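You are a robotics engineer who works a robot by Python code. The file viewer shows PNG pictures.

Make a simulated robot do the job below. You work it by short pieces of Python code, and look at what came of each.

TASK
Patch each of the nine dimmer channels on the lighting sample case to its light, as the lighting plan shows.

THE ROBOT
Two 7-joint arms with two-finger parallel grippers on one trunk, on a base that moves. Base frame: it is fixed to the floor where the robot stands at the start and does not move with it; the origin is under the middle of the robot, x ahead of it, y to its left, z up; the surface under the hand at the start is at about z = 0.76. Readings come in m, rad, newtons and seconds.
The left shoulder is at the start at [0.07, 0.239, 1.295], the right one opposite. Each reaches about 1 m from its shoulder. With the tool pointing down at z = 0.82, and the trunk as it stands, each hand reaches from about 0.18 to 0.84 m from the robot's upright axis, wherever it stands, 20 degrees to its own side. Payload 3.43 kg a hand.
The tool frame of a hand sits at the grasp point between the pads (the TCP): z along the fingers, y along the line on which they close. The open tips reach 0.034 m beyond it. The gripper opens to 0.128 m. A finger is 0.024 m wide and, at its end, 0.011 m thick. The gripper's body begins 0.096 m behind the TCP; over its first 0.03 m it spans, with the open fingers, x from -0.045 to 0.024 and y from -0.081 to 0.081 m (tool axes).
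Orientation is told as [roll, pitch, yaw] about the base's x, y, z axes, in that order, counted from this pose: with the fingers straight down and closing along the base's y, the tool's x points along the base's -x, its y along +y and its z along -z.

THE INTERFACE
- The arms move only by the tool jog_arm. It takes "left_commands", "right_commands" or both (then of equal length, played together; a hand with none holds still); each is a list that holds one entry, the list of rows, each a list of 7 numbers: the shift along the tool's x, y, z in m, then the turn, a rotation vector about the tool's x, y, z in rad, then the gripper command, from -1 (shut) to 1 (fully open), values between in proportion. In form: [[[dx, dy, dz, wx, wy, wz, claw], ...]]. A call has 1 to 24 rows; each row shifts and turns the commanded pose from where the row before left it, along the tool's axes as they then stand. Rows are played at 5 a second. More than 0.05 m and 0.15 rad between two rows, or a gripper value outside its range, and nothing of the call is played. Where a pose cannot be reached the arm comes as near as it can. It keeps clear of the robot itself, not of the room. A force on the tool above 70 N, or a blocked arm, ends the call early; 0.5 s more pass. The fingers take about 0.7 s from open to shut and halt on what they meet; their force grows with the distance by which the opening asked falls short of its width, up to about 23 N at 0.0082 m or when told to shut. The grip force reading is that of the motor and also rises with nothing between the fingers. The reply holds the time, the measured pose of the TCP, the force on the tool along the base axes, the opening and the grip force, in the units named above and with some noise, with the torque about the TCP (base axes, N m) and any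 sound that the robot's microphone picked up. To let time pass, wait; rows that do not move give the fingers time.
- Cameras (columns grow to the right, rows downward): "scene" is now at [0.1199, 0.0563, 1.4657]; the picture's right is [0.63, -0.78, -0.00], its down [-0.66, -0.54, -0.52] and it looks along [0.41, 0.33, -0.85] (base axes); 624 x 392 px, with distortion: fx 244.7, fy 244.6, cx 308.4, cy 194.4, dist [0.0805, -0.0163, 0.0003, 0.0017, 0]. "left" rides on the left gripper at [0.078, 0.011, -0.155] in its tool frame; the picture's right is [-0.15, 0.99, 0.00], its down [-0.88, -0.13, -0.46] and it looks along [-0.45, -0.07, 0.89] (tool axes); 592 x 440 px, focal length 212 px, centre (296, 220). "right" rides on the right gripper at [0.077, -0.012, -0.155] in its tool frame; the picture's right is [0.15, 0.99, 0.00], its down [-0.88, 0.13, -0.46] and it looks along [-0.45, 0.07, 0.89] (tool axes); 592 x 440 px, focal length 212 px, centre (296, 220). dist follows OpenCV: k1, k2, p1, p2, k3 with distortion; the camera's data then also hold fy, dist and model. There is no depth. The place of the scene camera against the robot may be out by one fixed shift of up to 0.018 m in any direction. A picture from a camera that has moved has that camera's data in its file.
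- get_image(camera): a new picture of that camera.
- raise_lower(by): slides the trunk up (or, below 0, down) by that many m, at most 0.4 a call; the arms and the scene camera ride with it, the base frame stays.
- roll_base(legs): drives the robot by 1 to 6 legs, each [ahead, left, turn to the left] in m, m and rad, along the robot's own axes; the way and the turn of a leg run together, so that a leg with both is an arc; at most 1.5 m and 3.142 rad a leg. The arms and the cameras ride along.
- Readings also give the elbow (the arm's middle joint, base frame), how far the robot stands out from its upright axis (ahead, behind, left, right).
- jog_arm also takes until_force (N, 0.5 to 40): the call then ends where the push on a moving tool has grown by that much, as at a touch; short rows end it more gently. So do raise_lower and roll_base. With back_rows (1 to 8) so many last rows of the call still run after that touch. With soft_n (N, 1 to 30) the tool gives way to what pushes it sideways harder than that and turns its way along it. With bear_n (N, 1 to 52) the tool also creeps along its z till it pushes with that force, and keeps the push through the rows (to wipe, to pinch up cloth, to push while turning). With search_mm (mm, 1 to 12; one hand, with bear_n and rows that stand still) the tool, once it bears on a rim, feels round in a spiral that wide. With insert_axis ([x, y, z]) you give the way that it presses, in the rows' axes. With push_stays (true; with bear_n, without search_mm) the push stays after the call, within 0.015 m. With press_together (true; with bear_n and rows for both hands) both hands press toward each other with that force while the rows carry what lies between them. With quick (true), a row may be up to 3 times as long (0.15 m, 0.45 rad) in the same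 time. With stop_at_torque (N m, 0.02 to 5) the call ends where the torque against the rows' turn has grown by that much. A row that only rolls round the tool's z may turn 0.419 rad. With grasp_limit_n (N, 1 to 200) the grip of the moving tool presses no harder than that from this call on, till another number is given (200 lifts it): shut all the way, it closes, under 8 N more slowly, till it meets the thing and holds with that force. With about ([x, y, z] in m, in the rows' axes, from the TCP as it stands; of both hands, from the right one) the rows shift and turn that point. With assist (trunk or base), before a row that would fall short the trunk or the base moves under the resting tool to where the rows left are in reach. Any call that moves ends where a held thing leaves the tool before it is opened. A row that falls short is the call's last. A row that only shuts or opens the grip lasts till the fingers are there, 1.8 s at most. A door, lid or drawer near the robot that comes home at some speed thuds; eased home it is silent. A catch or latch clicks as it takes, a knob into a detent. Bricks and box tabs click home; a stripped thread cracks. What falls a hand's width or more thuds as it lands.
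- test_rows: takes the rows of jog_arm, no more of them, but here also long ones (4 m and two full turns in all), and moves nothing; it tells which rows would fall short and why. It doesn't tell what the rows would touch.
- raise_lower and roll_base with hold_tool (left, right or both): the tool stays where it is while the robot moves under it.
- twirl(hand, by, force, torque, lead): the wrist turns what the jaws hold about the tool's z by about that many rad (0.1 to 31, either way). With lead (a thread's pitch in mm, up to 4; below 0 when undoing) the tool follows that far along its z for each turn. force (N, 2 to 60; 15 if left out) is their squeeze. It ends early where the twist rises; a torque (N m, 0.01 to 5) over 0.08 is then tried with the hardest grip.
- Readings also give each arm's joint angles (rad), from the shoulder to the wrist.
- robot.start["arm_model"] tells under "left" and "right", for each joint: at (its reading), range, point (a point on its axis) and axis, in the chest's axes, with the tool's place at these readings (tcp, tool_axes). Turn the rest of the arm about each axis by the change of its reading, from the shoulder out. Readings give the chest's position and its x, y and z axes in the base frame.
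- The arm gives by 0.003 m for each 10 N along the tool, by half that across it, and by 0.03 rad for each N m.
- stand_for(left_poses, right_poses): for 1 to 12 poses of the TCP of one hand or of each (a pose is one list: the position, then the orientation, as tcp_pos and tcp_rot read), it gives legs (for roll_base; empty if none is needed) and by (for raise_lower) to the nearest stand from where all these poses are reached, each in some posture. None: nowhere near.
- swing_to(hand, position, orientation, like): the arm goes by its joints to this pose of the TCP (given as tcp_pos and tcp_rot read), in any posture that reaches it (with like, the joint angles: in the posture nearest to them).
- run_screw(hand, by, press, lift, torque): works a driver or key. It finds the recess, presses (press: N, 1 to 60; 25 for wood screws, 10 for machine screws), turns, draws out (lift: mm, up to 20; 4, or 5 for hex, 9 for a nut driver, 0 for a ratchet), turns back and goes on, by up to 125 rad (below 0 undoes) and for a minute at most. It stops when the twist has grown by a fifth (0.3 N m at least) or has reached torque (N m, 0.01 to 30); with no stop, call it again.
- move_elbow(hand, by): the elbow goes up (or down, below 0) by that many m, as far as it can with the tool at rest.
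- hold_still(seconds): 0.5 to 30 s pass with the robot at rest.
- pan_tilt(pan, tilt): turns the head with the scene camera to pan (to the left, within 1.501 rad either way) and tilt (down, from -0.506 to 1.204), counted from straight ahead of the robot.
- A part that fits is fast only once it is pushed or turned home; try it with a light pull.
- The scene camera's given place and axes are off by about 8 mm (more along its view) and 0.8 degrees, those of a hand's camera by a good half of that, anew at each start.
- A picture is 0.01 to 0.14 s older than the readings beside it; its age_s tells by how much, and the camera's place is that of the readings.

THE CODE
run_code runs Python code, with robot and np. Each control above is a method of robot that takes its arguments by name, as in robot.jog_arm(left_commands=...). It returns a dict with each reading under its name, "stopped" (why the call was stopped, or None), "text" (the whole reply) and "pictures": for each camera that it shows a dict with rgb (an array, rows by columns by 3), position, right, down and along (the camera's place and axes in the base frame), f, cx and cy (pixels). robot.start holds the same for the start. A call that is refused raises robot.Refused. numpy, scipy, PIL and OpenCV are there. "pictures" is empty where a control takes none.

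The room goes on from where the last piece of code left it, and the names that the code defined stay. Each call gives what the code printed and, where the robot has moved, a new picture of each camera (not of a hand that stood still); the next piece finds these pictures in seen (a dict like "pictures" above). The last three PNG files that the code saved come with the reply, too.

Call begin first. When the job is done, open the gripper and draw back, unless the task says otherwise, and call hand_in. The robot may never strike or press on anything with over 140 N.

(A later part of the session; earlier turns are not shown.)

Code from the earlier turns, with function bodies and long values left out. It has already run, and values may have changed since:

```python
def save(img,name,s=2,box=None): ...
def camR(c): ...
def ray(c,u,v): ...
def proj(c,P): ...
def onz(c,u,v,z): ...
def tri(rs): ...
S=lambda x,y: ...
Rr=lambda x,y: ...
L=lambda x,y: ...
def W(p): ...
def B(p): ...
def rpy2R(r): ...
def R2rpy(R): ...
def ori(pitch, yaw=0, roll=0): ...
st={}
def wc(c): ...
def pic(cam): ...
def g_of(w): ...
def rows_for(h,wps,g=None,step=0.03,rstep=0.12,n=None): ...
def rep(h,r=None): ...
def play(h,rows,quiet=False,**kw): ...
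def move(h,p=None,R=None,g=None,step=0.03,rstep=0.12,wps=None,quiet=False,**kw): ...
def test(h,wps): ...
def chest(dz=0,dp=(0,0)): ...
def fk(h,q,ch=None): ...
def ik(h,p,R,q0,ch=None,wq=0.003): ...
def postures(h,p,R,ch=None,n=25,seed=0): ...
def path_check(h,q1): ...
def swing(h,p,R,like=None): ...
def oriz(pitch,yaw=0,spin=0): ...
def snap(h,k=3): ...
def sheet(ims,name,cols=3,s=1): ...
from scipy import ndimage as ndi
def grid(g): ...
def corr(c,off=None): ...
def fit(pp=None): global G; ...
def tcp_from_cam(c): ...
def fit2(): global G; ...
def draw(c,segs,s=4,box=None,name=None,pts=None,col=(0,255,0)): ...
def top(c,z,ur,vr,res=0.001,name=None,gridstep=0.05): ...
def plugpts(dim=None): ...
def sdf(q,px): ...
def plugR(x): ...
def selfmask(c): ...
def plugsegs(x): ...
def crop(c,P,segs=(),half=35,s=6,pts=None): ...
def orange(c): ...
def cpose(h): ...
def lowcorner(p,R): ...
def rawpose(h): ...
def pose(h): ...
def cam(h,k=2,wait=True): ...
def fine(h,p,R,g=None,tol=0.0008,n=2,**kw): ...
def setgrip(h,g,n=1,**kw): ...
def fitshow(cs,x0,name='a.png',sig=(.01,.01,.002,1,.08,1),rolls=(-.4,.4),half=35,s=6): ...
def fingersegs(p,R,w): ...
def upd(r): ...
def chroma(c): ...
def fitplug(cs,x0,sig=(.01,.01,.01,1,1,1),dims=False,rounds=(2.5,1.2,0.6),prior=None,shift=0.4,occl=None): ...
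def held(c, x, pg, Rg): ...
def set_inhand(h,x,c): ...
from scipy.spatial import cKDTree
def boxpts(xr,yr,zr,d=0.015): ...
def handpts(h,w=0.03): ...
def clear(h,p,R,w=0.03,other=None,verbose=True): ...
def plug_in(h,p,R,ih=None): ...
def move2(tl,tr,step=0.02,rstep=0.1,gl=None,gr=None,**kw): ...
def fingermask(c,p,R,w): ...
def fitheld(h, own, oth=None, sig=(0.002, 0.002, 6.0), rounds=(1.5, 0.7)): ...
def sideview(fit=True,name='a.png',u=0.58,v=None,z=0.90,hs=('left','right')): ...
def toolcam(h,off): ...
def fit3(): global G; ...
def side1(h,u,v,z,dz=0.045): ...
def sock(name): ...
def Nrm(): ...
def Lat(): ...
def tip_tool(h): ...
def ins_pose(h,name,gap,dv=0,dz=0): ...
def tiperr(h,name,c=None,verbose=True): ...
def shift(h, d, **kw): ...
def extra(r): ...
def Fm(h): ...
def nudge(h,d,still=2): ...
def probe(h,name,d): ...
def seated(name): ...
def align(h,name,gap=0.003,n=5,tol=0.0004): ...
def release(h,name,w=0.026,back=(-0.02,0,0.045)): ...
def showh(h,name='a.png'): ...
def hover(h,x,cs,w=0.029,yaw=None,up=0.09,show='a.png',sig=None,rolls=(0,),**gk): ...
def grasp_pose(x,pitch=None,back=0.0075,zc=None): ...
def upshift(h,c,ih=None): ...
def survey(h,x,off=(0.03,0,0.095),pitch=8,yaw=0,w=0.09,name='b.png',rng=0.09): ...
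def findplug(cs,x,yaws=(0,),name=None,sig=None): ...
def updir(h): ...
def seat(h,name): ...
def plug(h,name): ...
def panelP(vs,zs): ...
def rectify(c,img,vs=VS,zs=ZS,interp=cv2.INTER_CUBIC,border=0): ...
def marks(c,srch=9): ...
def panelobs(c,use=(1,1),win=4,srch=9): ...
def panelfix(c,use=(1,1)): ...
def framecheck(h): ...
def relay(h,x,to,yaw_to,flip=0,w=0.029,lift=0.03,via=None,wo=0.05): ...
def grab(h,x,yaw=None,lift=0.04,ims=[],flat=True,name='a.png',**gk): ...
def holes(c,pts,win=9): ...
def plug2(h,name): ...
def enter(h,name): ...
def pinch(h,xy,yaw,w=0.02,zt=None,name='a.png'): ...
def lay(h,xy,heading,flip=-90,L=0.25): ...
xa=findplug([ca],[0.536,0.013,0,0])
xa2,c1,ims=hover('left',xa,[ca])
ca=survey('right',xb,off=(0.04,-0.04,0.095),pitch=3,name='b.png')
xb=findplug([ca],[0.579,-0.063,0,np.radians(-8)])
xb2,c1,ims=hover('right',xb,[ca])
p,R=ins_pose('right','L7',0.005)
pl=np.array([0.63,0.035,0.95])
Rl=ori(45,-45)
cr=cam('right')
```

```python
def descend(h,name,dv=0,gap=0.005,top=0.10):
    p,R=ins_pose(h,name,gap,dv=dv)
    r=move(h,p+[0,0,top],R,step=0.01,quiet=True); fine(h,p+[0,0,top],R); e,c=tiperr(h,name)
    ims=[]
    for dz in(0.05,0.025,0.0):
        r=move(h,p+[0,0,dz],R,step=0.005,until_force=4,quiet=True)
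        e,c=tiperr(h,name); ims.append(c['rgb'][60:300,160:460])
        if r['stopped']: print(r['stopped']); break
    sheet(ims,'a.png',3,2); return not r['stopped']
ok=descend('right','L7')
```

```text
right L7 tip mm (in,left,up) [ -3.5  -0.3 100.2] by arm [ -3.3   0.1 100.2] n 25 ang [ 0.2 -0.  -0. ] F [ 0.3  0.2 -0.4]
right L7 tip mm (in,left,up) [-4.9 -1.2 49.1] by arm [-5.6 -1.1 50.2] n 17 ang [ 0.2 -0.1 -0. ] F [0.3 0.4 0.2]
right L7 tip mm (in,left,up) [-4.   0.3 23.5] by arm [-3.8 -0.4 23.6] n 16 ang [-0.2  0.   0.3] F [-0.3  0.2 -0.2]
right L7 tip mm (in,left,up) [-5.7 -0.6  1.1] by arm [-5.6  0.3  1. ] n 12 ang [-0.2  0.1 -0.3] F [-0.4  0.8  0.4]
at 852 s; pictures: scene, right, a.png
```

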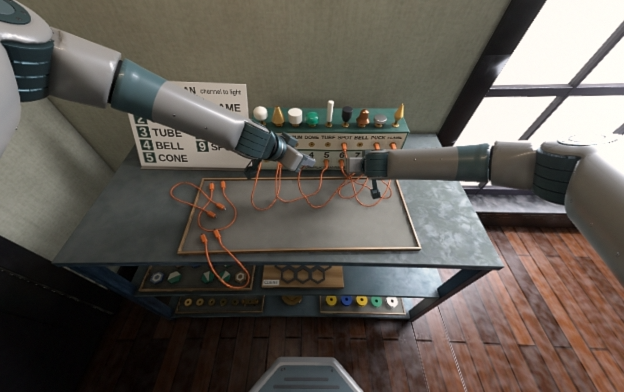

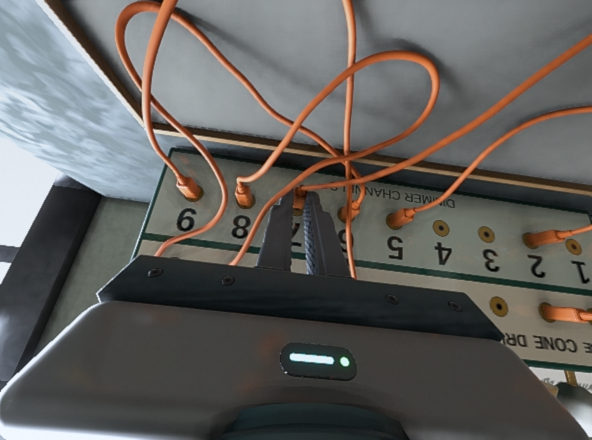

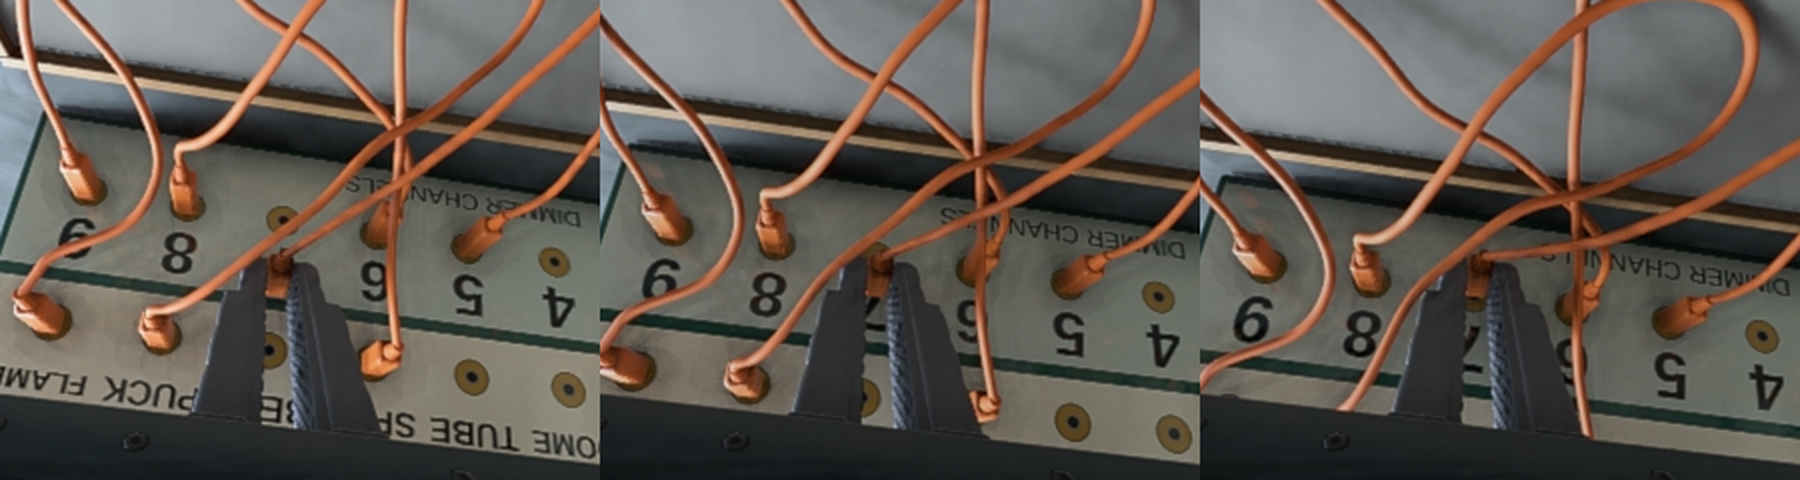

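```python
ok,im=plug2('right','L7'); sheet([im],'a.png',1)
if ok:
    r=release('right','L7',w=0.024,back=(-0.012,0,0.05)); print(r['stopped'])
    p,R=pose('right'); r=move('right',wps=[(p+[-0.02,0,0.07],R),((0.60,-0.33,1.02),ori(40,20))],step=0.015,quiet=True)
    p,R=ins_pose('left','U4',0.012); clear('left',p,R)
    r=move('left',wps=[(p+[-0.05,0,0.02],R),(p,R)],step=0.012,rstep=0.08,quiet=True)
    ok,im=plug('left','U4'); sheet([im],'b.png',1)
    if ok:
        r=release('left','U4'); print(r['stopped'])
        r=move('left',wps=[((0.62,0.05,1.02),ori(40,0)),((0.55,0.36,1.02),ori(25,-20))],quiet=True)
        cs=pic('scene'); save(cs['rgb'],'c.png',5,(150,110,430,300))
```

```text
aligned [-2.5  0.2  0.3] iters 1 F [-0.1 -0.2  0.1]
 touch [-0.8  0.1  0.5] F [-0.6 -0.1  0.5] True []
at 855 s; pictures: scene, right, a.png
```

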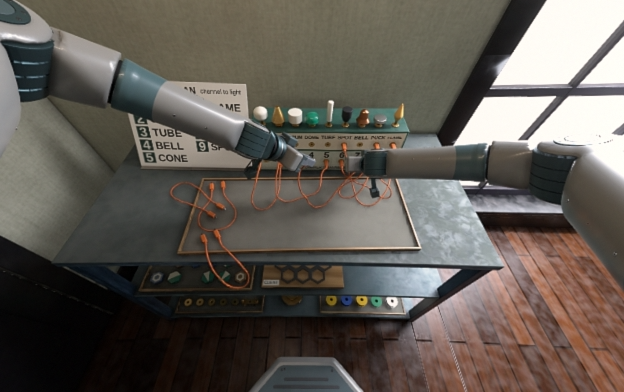

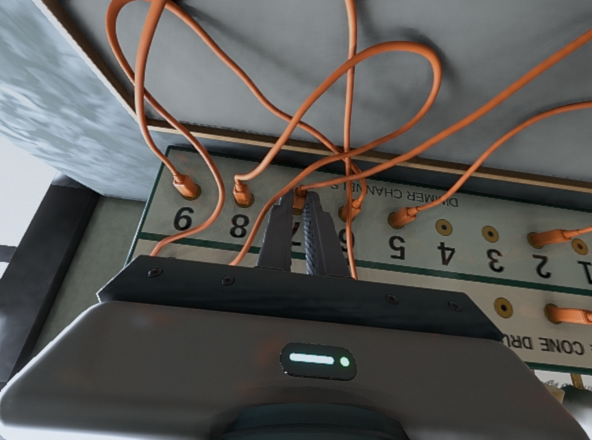

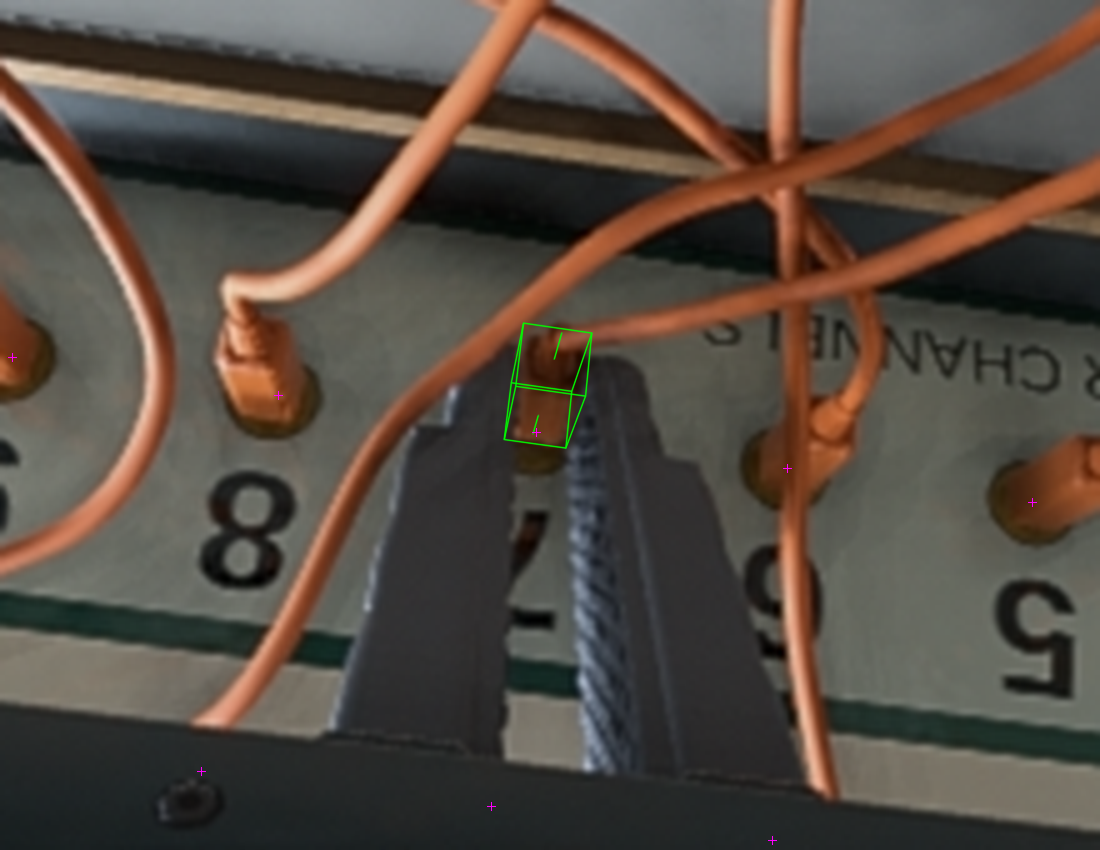

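```python
for i in range(3):
    e,F,r,c=probe('right','L7',(0.001,0,0)); print(st['right_wrist_torque'])
    if -F[0]>5: break
c=cam('right',3); x=plug_in('right',c['p2'],c['R2'])
cl=cam('left',wait=False)
sheet([crop(c,x[:3],[],24,10),crop(c,x[:3],plugsegs(x),24,10),crop(cl,x[:3],plugsegs(x),24,10)],'a.png',3)
```

```text
[1. 0. 0.] tip [-0.3  0.2  0.5] F [-1.6 -1.6  0.9] 
[-0.03, -0.02, -0.12]
   [1. 0. 0.] tip [0.8 0.2 0.5] F [-2.7 -2.3  1. ] 
[-0.09, 0.01, -0.13]
   [1. 0. 0.] tip [1.6 0.2 0.4] F [-3.4 -3.1  1.3] 
[-0.1, 0.0, -0.19]
at 859 s; pictures: scene, a.png
```

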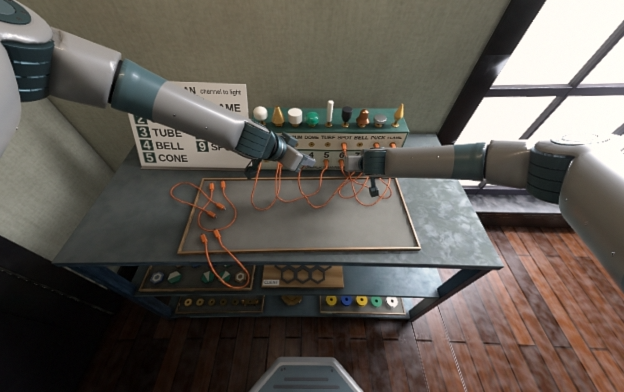

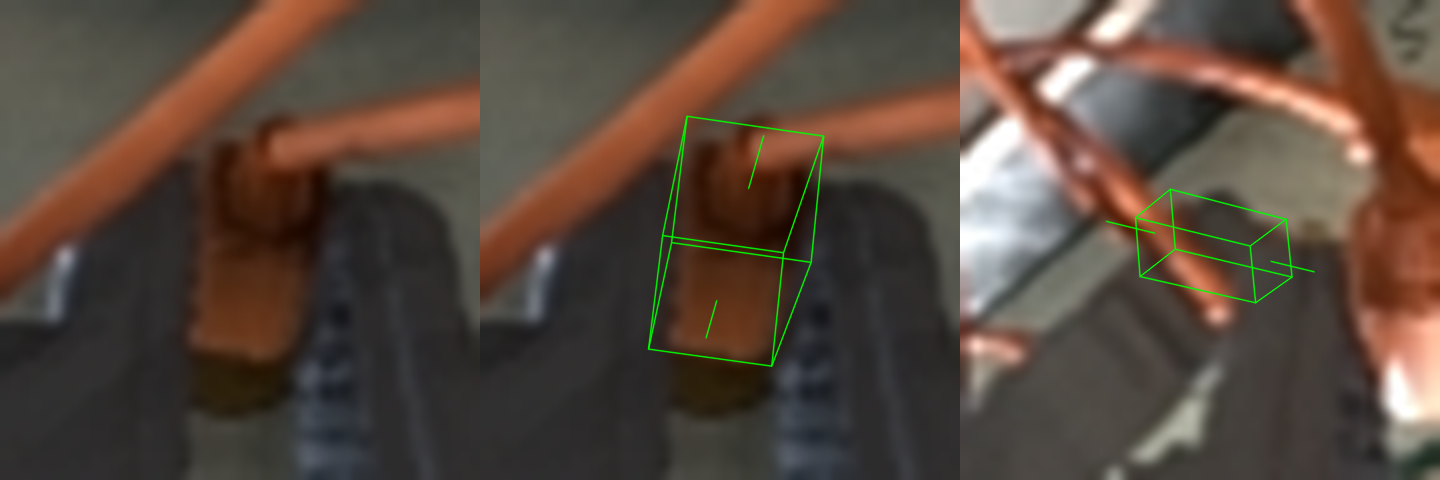

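```python
e,F,r,c=probe('right','L7',(0.001,-0.001,0))
ok=seat('right','L7'); im=showh('right')
if ok:
    r=release('right','L7',w=0.024,back=(-0.012,0,0.05)); print(r['stopped'])
    p,R=pose('right'); r=move('right',wps=[(p+[-0.02,0,0.07],R),((0.60,-0.33,1.02),ori(40,20))],step=0.015,quiet=True)
    p,R=ins_pose('left','U4',0.012); clear('left',p,R)
    r=move('left',wps=[(p+[-0.05,0,0.02],R),(p,R)],step=0.012,rstep=0.08,quiet=True)
    ok,im=plug('left','U4'); sheet([im],'b.png',1)
    if ok:
        r=release('left','U4'); print(r['stopped'])
        r=move('left',wps=[((0.62,0.05,1.02),ori(40,0)),((0.55,0.36,1.02),ori(25,-20))],quiet=True)
        cs=pic('scene'); save(cs['rgb'],'c.png',5,(150,110,430,300))
```

```text
[ 1. -1.  0.] tip [1.7 0.2 0.5] F [-5.5 -2.6  2.1] 
 pushed [8.5 0.2 0.4] [-13.9  -2.7   3. ]
 depth/force: 3.7/-8 6.4/-10 7.5/-8[heard: snap] 8.6/-10 8.5/-14 8.5/-7 8.5/1 8.5/4 8.6/-1
 snap True held True tip [8.6 0.2 0.5] [-1.4 -0.3  1. ]
None
left clear {'hand': 0.219, 'case': 0.022, 'lamps': 0.029, 'plan': 0.165, 'table': 0.121}
 aligned [-3.1 -0.2  0.8] iters 3 F [-0.3  0.   0.1]
 touch [ 4.8 -0.1  0.4] F [ 0.6 -0.5 -0.6] True []
 pushed [10.3 -0.2  0.3] [-13.    1.9   1.1]
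 depth/force: 4.8/-4 5.4/-8 6.1/-10 8.8/-8[heard: snap] 10.2/-9 10.3/-13 10.3/-6 10.3/1 10.3/4 10.3/1
 snap True held True tip [10.3 -0.2  0.4] [ 0.9 -0.1  0.5]
None
at 904 s; pictures: scene, right, left, a.png, b.png, c.png
```

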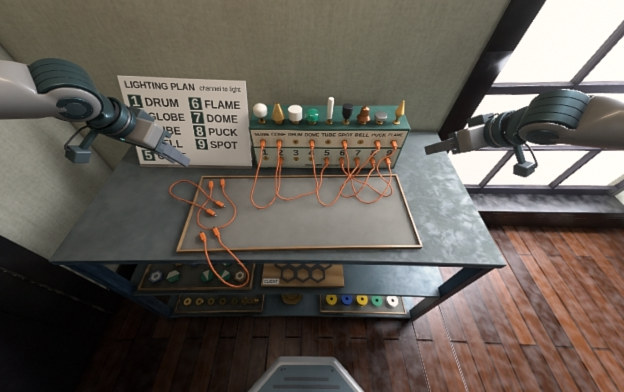

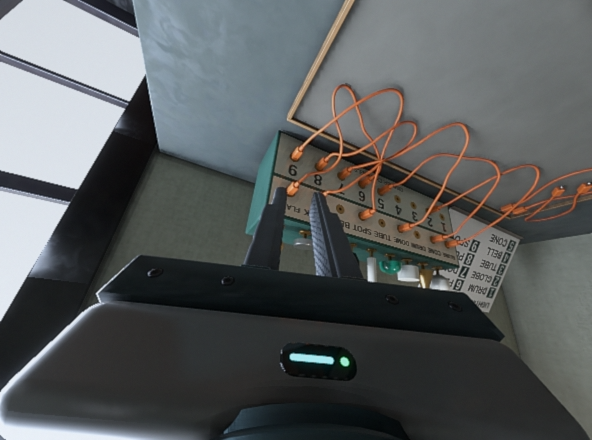

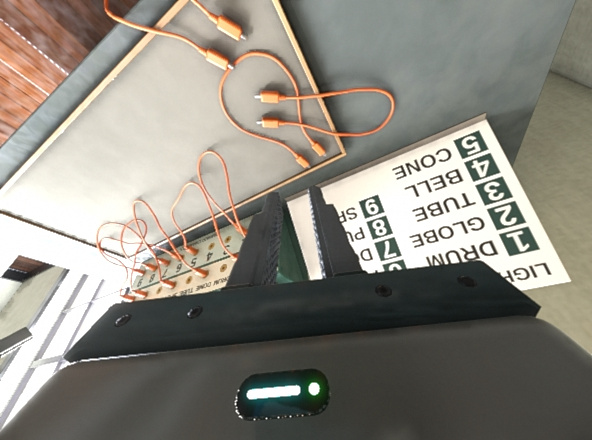

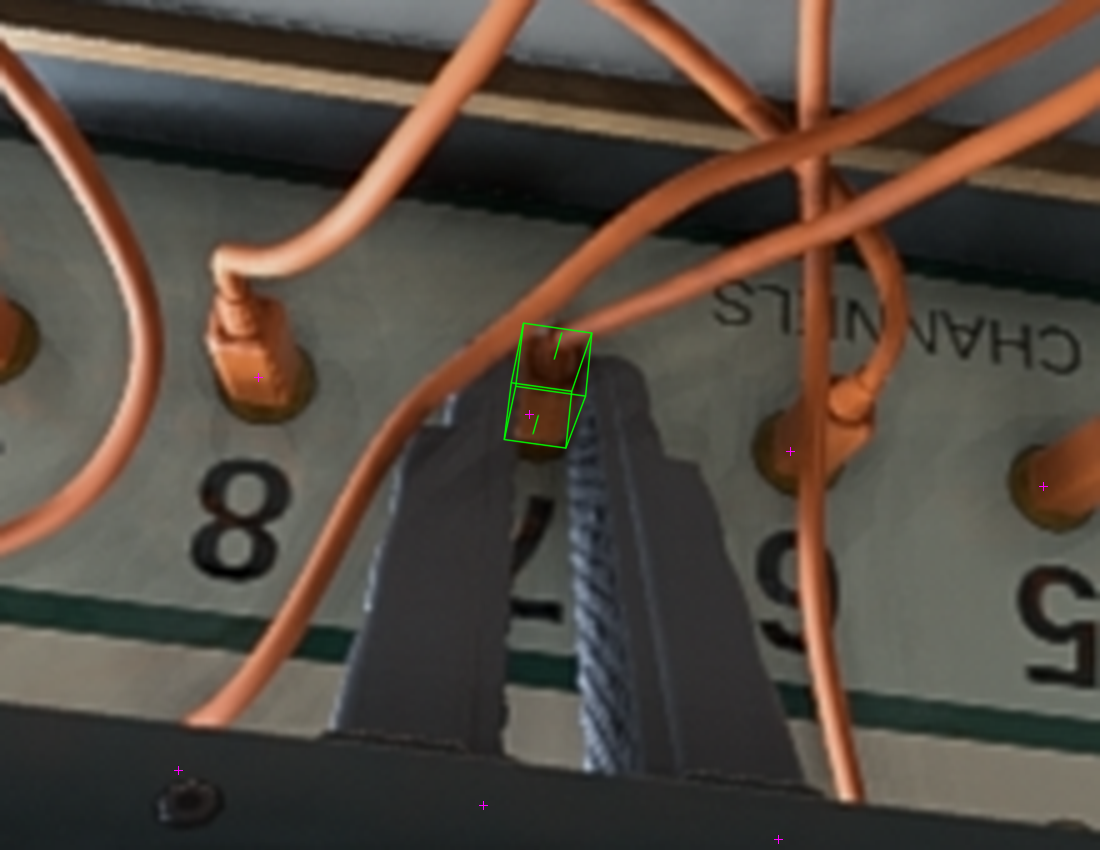

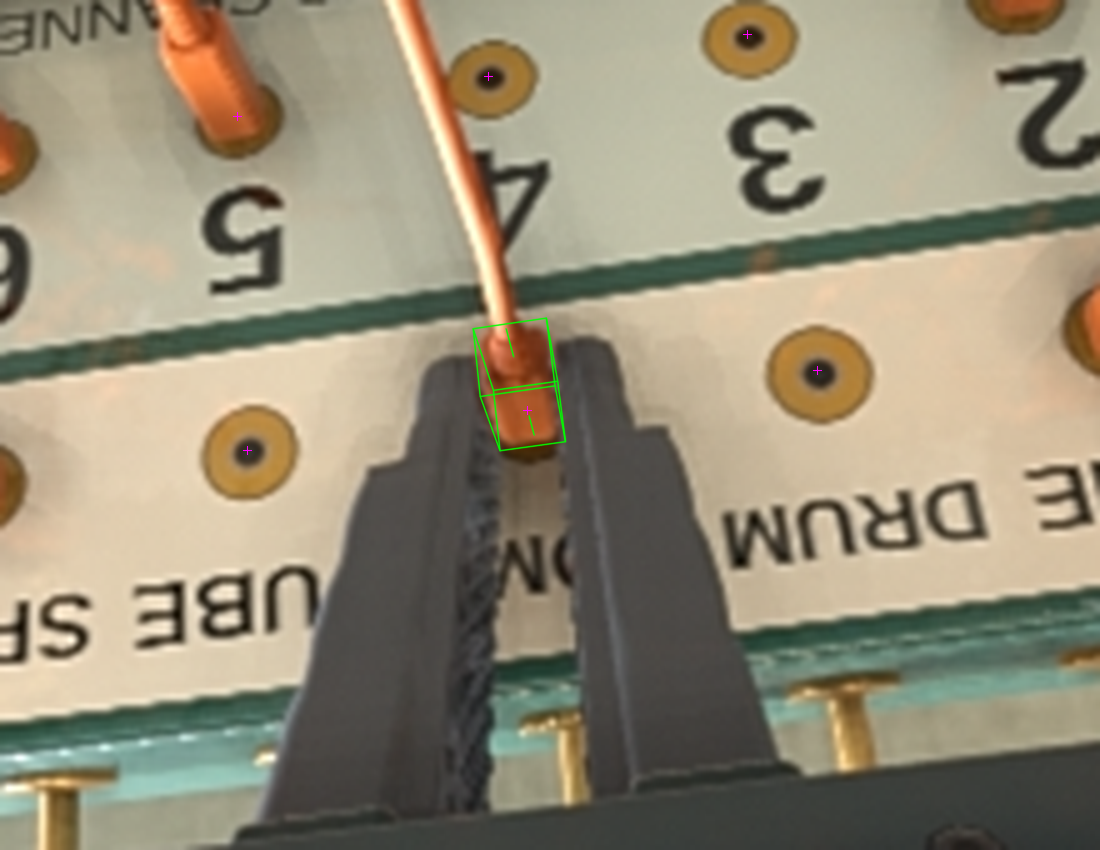

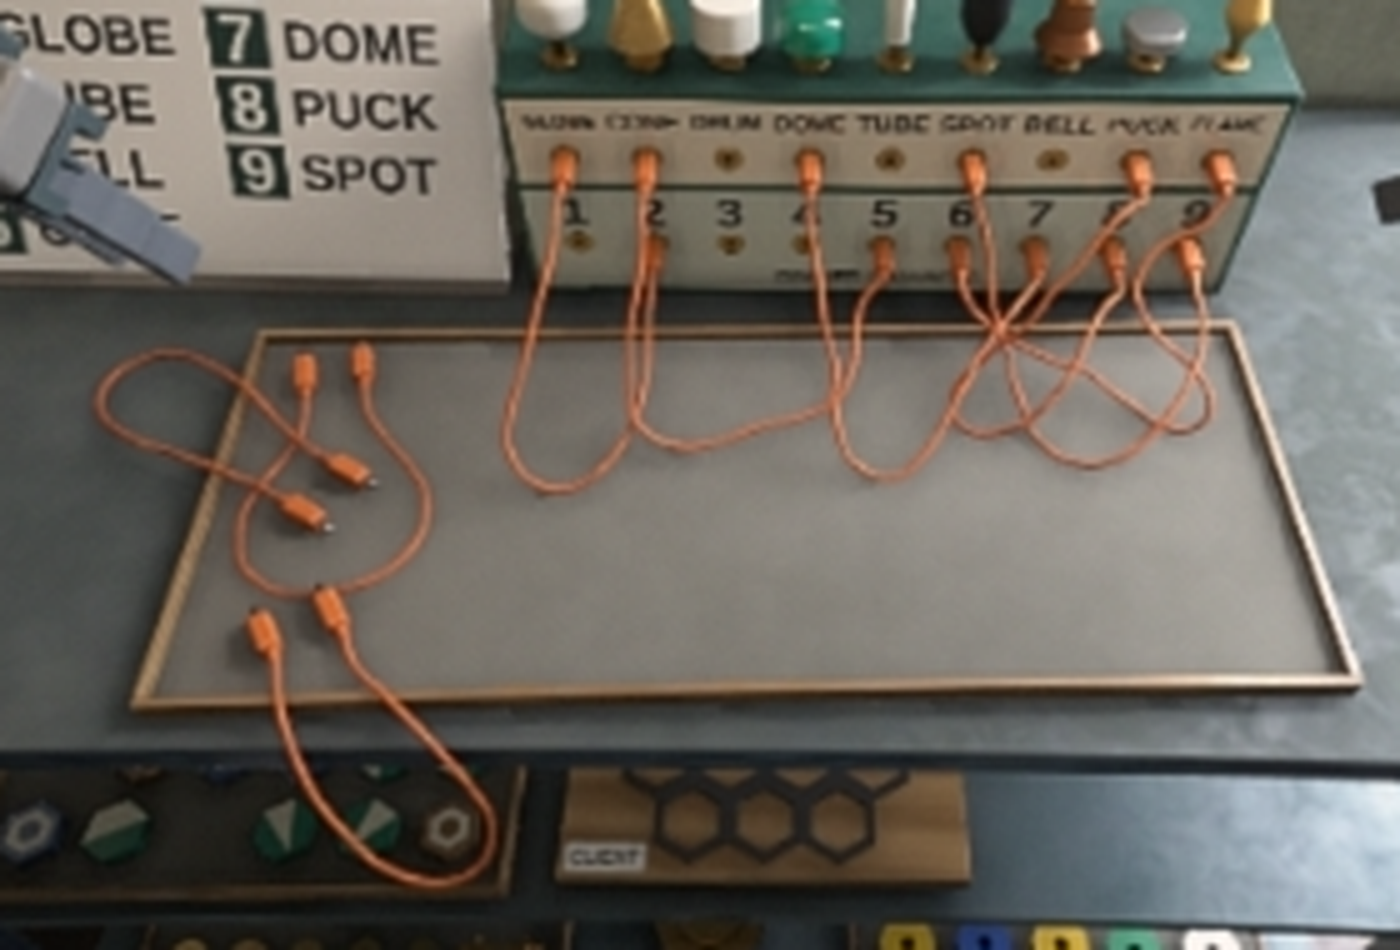

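```python
r=move('left',(0.68,0.50,0.87),ori(10,0),g=1,quiet=True); ca=cam('left')
r=move('left',(0.65,0.46,0.87),ori(10,-80),quiet=True); cb=cam('left')
def curvez(cs,P0,n,zs=np.arange(0.70,0.80,0.001),span=0.03):
    # height at which both views put the cable at the same place along direction n through P0
    best=[]
    ts=np.arange(-span,span,0.0003)
    for z in zs:
        P=np.array([P0[0],P0[1],z])+ts[:,None]*np.array([n[0],n[1],0]); v=np.ones(len(ts))
        for c in cs:
            q=proj(c,P); im=ndi.gaussian_filter(chroma(c)*np.clip((c['rgb'][...,0].astype(float)-130)/50,0,1),1.0); v=v*ndi.map_coordinates(im,[q[:,1],q[:,0]],order=1)
        best.append((v.sum(),z,(v*ts).sum()/max(v.sum(),1e-9)))
    b=np.array(best); k=b[:,0]>0.9*b[:,0].max(); z=b[k,1].mean(); t=b[k,2].mean()
    return np.array([P0[0]+t*n[0],P0[1]+t*n[1],z]),b[k,1].std()
a=np.radians(70); P,sd=curvez([ca,cb],(0.667,0.504),(np.cos(a),np.sin(a)),np.arange(0.76,0.80,0.0005),0.015); print(P,sd)
sheet([top(c,P[2],(0.58,0.74),(0.38,0.56),0.0003,None,gridstep=.02) for c in(ca,cb)],'a.png',2)
```

```text
[0.6693 0.5104 0.767 ] 0.002160246899469049
at 911 s; pictures: scene, left, a.png
```

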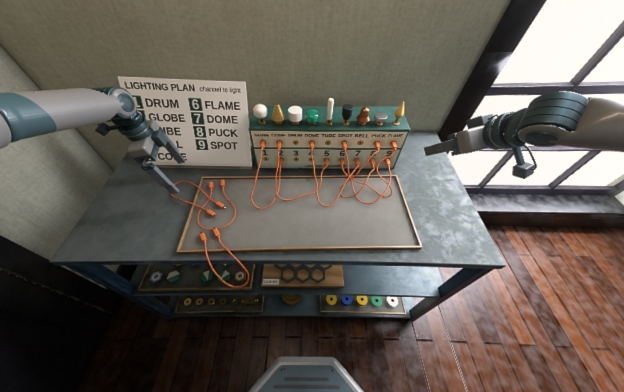

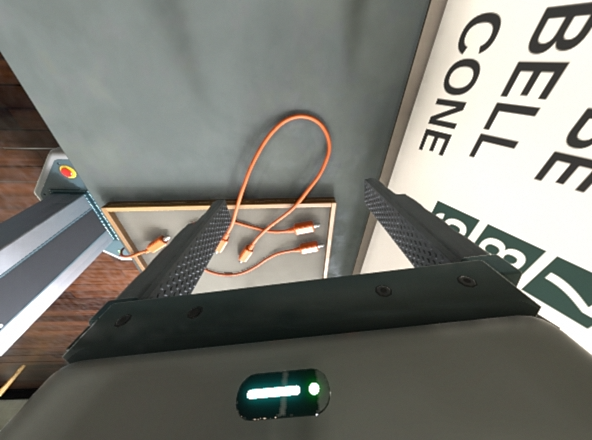

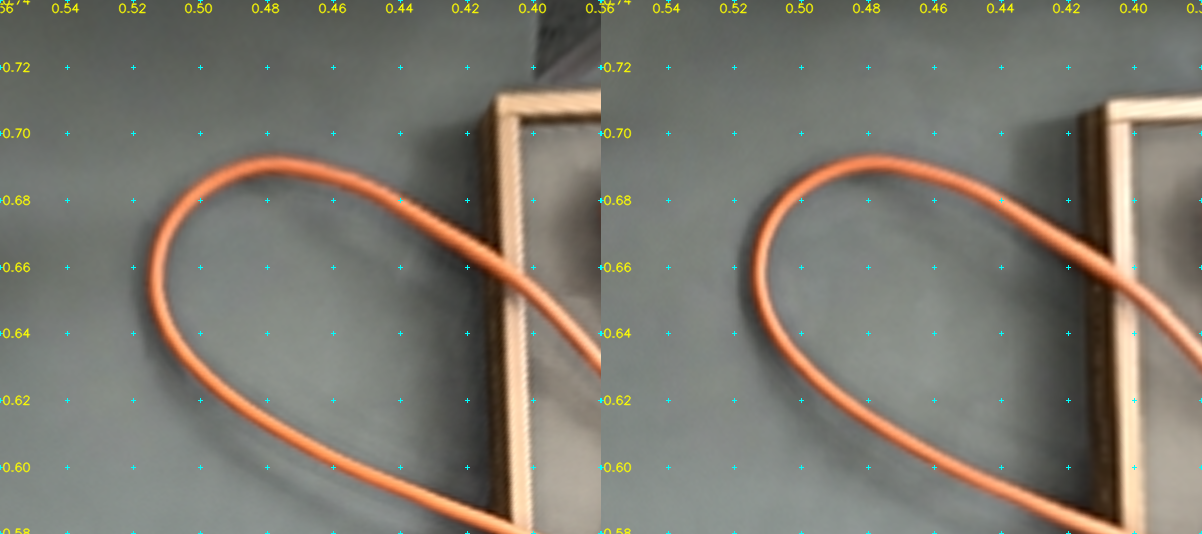

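```python
r=move('left',(0.64,0.50,0.90),ori(0,-22),g=g_of(0.03),quiet=True)
ok=pinch('left',(0.668,0.509),-22,zt=0.7637)
if ok:
    R=ori(0,-22)
    r=move('left',wps=[((0.66,0.495,0.85),R),((0.64,0.46,0.93),R),((0.60,0.40,1.01),R),((0.56,0.35,1.09),R)],step=0.012)
    upd(robot.hold_still(seconds=1.5)); cs=pic('scene'); save(cs['rgb'],'b.png',5,(100,80,380,300))
```

```text
left clear {'hand': 0.712, 'case': 0.207, 'lamps': 0.219, 'plan': 0.015, 'table': 0.0}
Traceback (most recent call last):
  File "code85", line 3, in <module>
    ok=pinch('left',(0.668,0.509),-22,zt=0.7637)
  File "code76", line 3, in pinch
    R=ori(0,yaw); z=(ZF if zt is None else zt)+0.034; p=np.array([xy[0],xy[1],z]); k=clear(h,p,R,w); assert min(k['hand'],k['case'],k['plan'])>0.02
                                                                                                            ^^^^^^^^^^^^^^^^^^^^^^^^^^^^^^^^^^^^^^^
AssertionError
at 914 s; pictures: scene, left
```

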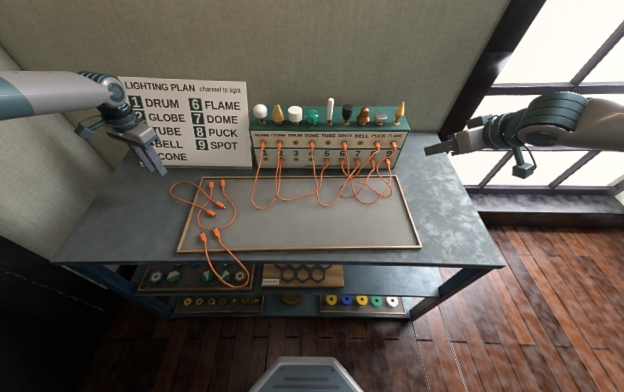

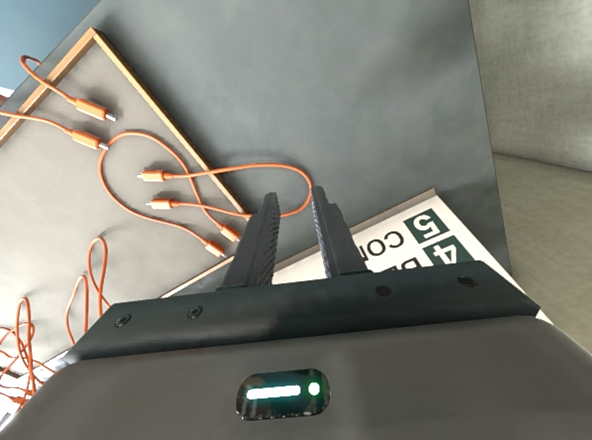

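```python
print(W([0.7516,0.5609,1.0397]),W([0.614,0.515,0.7726]))
def clear(h,p,R,w=0.03,other=None,verbose=True):
    o='left' if h=='right' else 'right'
    po,Ro=other if other is not None else pose(o)
    A=p+handpts(h,w)@R.T; Bp=po+handpts(o,st[o+'_gripper_width'])@Ro.T
    d=cKDTree(Bp).query(A)[0].min()
    def boxd(lo,hi): return np.linalg.norm(np.maximum(np.maximum(np.array(lo)-A,A-np.array(hi)),0),axis=1).min()
    plan=min(boxd((.745+max(z-.79,0)*.5,.23,0),(.95,.7,z+.02)) for z in np.arange(.77,1.05,.02))
    res=dict(hand=d,case=boxd((.768,-.325,0),(.9,.23,.955)),lamps=boxd((.775,-.31,.9),(.85,.22,1.07)),plan=plan,table=boxd((.39,-.57,0),(1,.78,.767)))
    if verbose: print(h,'clear',{k:round(float(v),3) for k,v in res.items()})
    return res
ok=pinch('left',(0.668,0.509),-22,zt=0.7637)
if ok:
    R=ori(0,-22)
    r=move('left',wps=[((0.66,0.495,0.85),R),((0.64,0.46,0.93),R),((0.60,0.40,1.01),R),((0.56,0.35,1.09),R)],step=0.012)
    upd(robot.hold_still(seconds=1.5)); cs=pic('scene'); save(cs['rgb'],'b.png',5,(100,80,380,300))
```

```text
[0.9094 0.229  1.0397] [0.7648 0.2395 0.7726]
left clear {'hand': 0.712, 'case': 0.207, 'lamps': 0.219, 'plan': 0.042, 'table': 0.0}
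down False [ 0.0004 -0.0003 -0.0022]
width 0.0029 [ 1.6233 -0.7841  1.    ]
left pos [0.557  0.3507 1.0905] z [ 0.0006  0.001  -1.    ] y [0.3723 0.9281 0.0011] F [ 0.4  1.  -0.5] w 0.0029 gf 23.0 elbow [0.289 0.558 1.395]
at 932 s; pictures: scene, left, a.png, b.png
```

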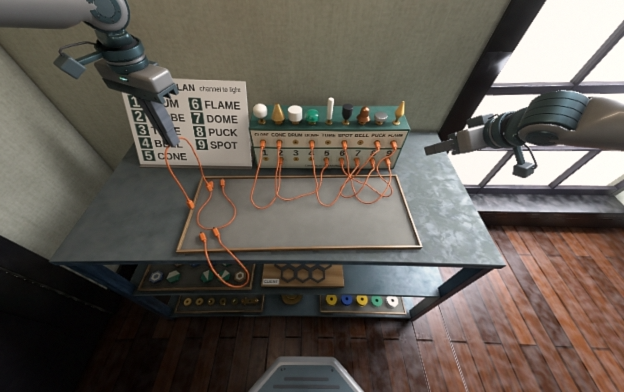

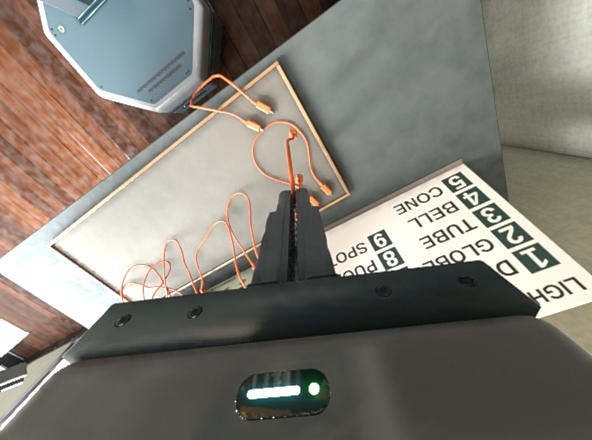

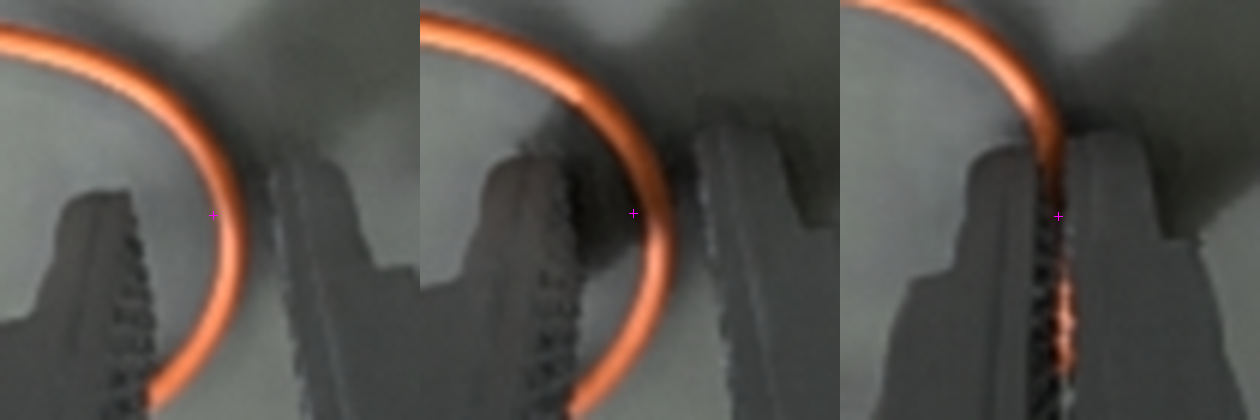

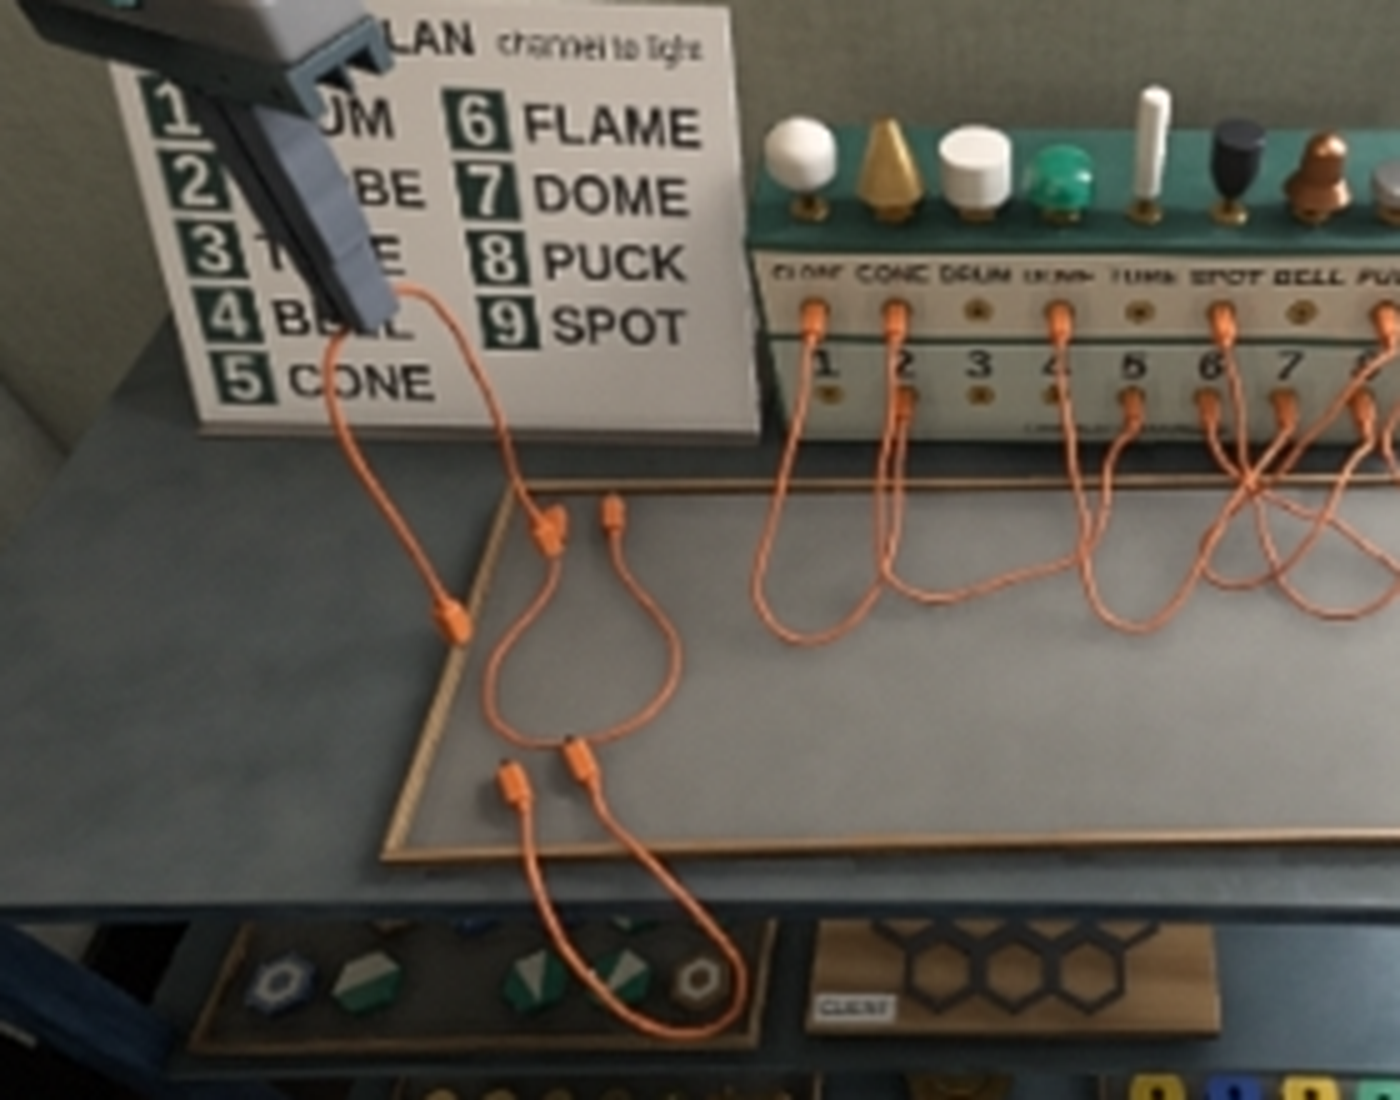

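```python
wps=[((0.50,0.22,1.095),ori(0,30)),((0.50,0.06,1.095),ori(0,95))]
t=test('left',wps+[((0.55,0.04,1.087),ori(0,95)),((0.40,0.03,0.98),ori(0,95)),((0.32,0.02,0.825),ori(0,95))]); print(t)
if 'every row' in t:
    r=move('left',wps=wps,step=0.012,rstep=0.07)
    lay('left',(0.515,0.04),5,flip=90)
    r=move('left',(0.45,0.33,0.98),ori(20,0),quiet=True)
    ca=survey('right',[0.52,0.03],off=(0.05,0.0,0.10),pitch=3,name='b.png',rng=0.12)
```

```text
left hand would fall short: row 4, 5 (row 4: joint 3, 7 at its end (1 is at the shoulder); short by 0.029 m and 0.0 rad; another posture of the arm reaches the last pose; with assist the robot looks for a place from which the rows are in reach)
at 932 s; pictures: scene
```

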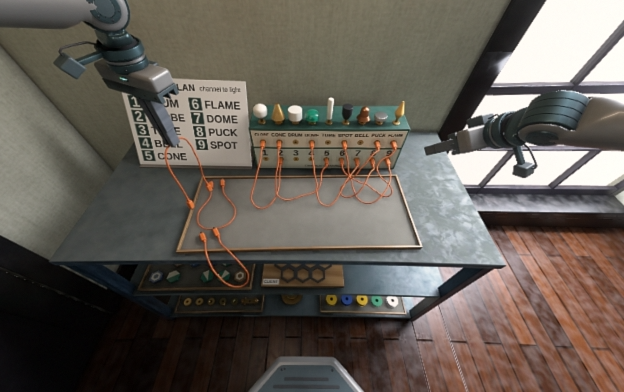

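```python
wps=[((0.50,0.22,1.095),ori(0,-55)),((0.50,0.06,1.095),ori(0,-85))]
t=test('left',wps+[((0.55,0.04,1.087),ori(0,-85)),((0.40,0.03,0.98),ori(0,-85)),((0.32,0.02,0.825),ori(0,-85))]); print(t)
if 'every row' in t:
    r=move('left',wps=wps,step=0.012,rstep=0.07)
    lay('left',(0.515,0.04),5,flip=-90)
    r=move('left',(0.48,0.33,0.98),ori(20,-20),quiet=True)
    ca=survey('right',[0.52,0.03],off=(0.05,0.0,0.10),pitch=3,name='b.png',rng=0.12)
```

```text
every row is in reach
left pos [0.5044 0.0591 1.0955] z [-0.001   0.0009 -1.    ] y [ 0.9961  0.0884 -0.0009] F [ 0.7  0.6 -0.6] w 0.0029 gf 23.2 elbow [0.399 0.376 1.407]
at 960 s; pictures: scene, right, left, b.png
```

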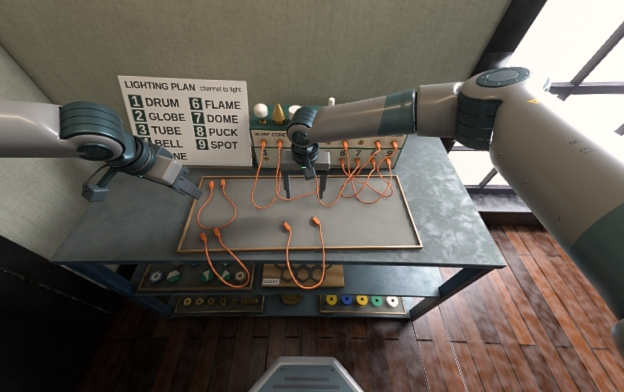

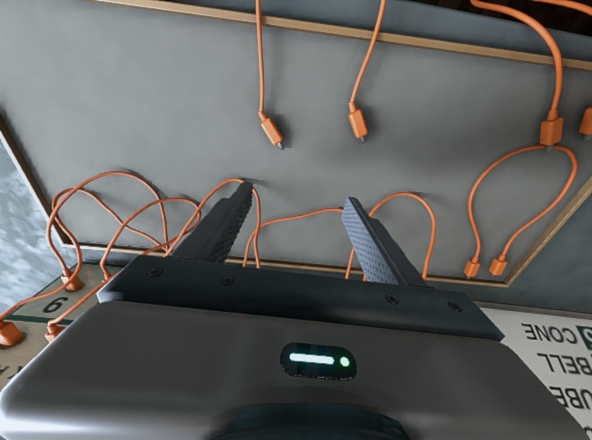

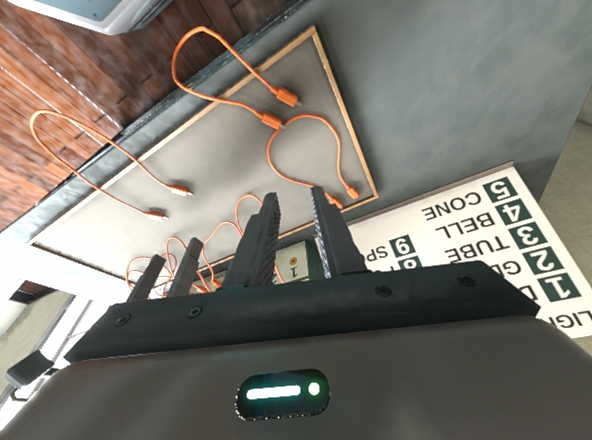

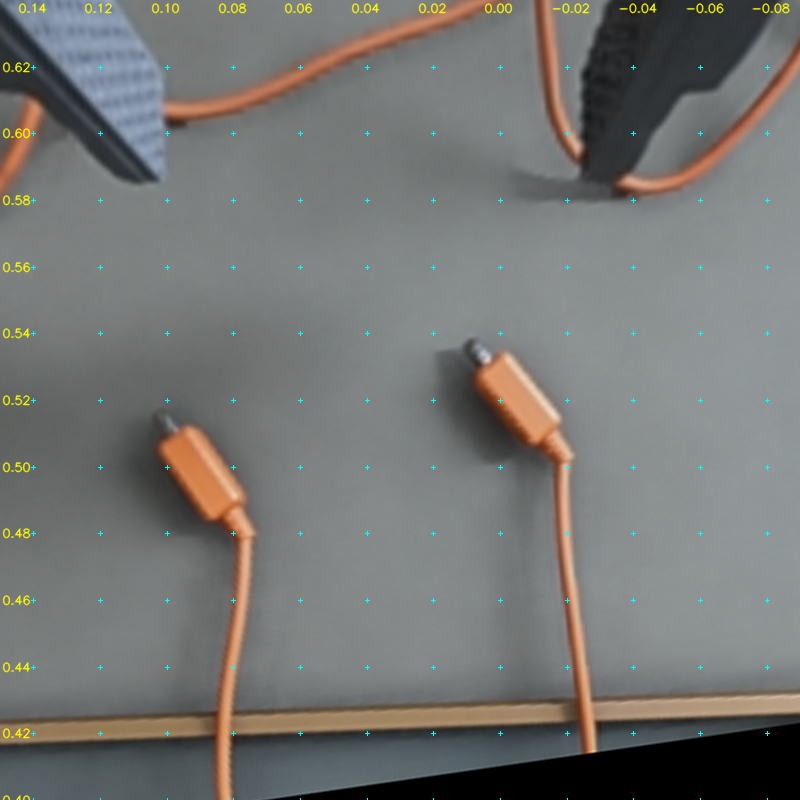

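```python
xa=findplug([ca],[0.498,0.089,0,np.radians(37)]); xb=findplug([ca],[0.520,-0.005,0,np.radians(40)])
r=move('right',(0.58,-0.28,0.98),ori(25,15),quiet=True)
r=move('left',(0.50,0.15,0.96),ori(40,10),quiet=True)
xa2,c1,ims=hover('left',xa,[ca]); print(xa2[:3]-xa[:3]); assert np.linalg.norm(xa2[:2]-xa[:2])<0.003
c4=grab('left',xa2,ims=ims,name='a.png')
r=move('left',(0.54,0.15,0.87),ori(45,-40),step=0.012,rstep=0.08)
ca=survey('right',xb,off=(0.04,-0.04,0.095),pitch=3,name='b.png')
```

```text
found [0.4975 0.0894 0.775 ] [34.3 -0.2 -5.1] 0.146
found [ 0.5195 -0.0047  0.7747] [39.2 -0.2 -0.1] 0.123
left clear {'hand': 0.216, 'case': 0.248, 'lamps': 0.28, 'plan': 0.274, 'table': 0.001}
plug [0.4967 0.089  0.7746] deg [34.4  0.2 -0.5] err 0.191
[-0.0008 -0.0004 -0.0004]
at grasp [-0.0022 -0.0007 -0.0007]
inhand left [0.0002 0.     0.0359] 45.03451741807227
width 0.0119 upshift 1.0
left pos [0.5411 0.1518 0.8713] z [ 0.5415 -0.4561 -0.7062] y [ 0.6441  0.7649 -0.0001] F [0.4 0.4 0.4] w 0.0119 gf 23.4 elbow [0.334 0.519 1.242]
at 982 s; pictures: scene, right, left, a.png, b.png
```

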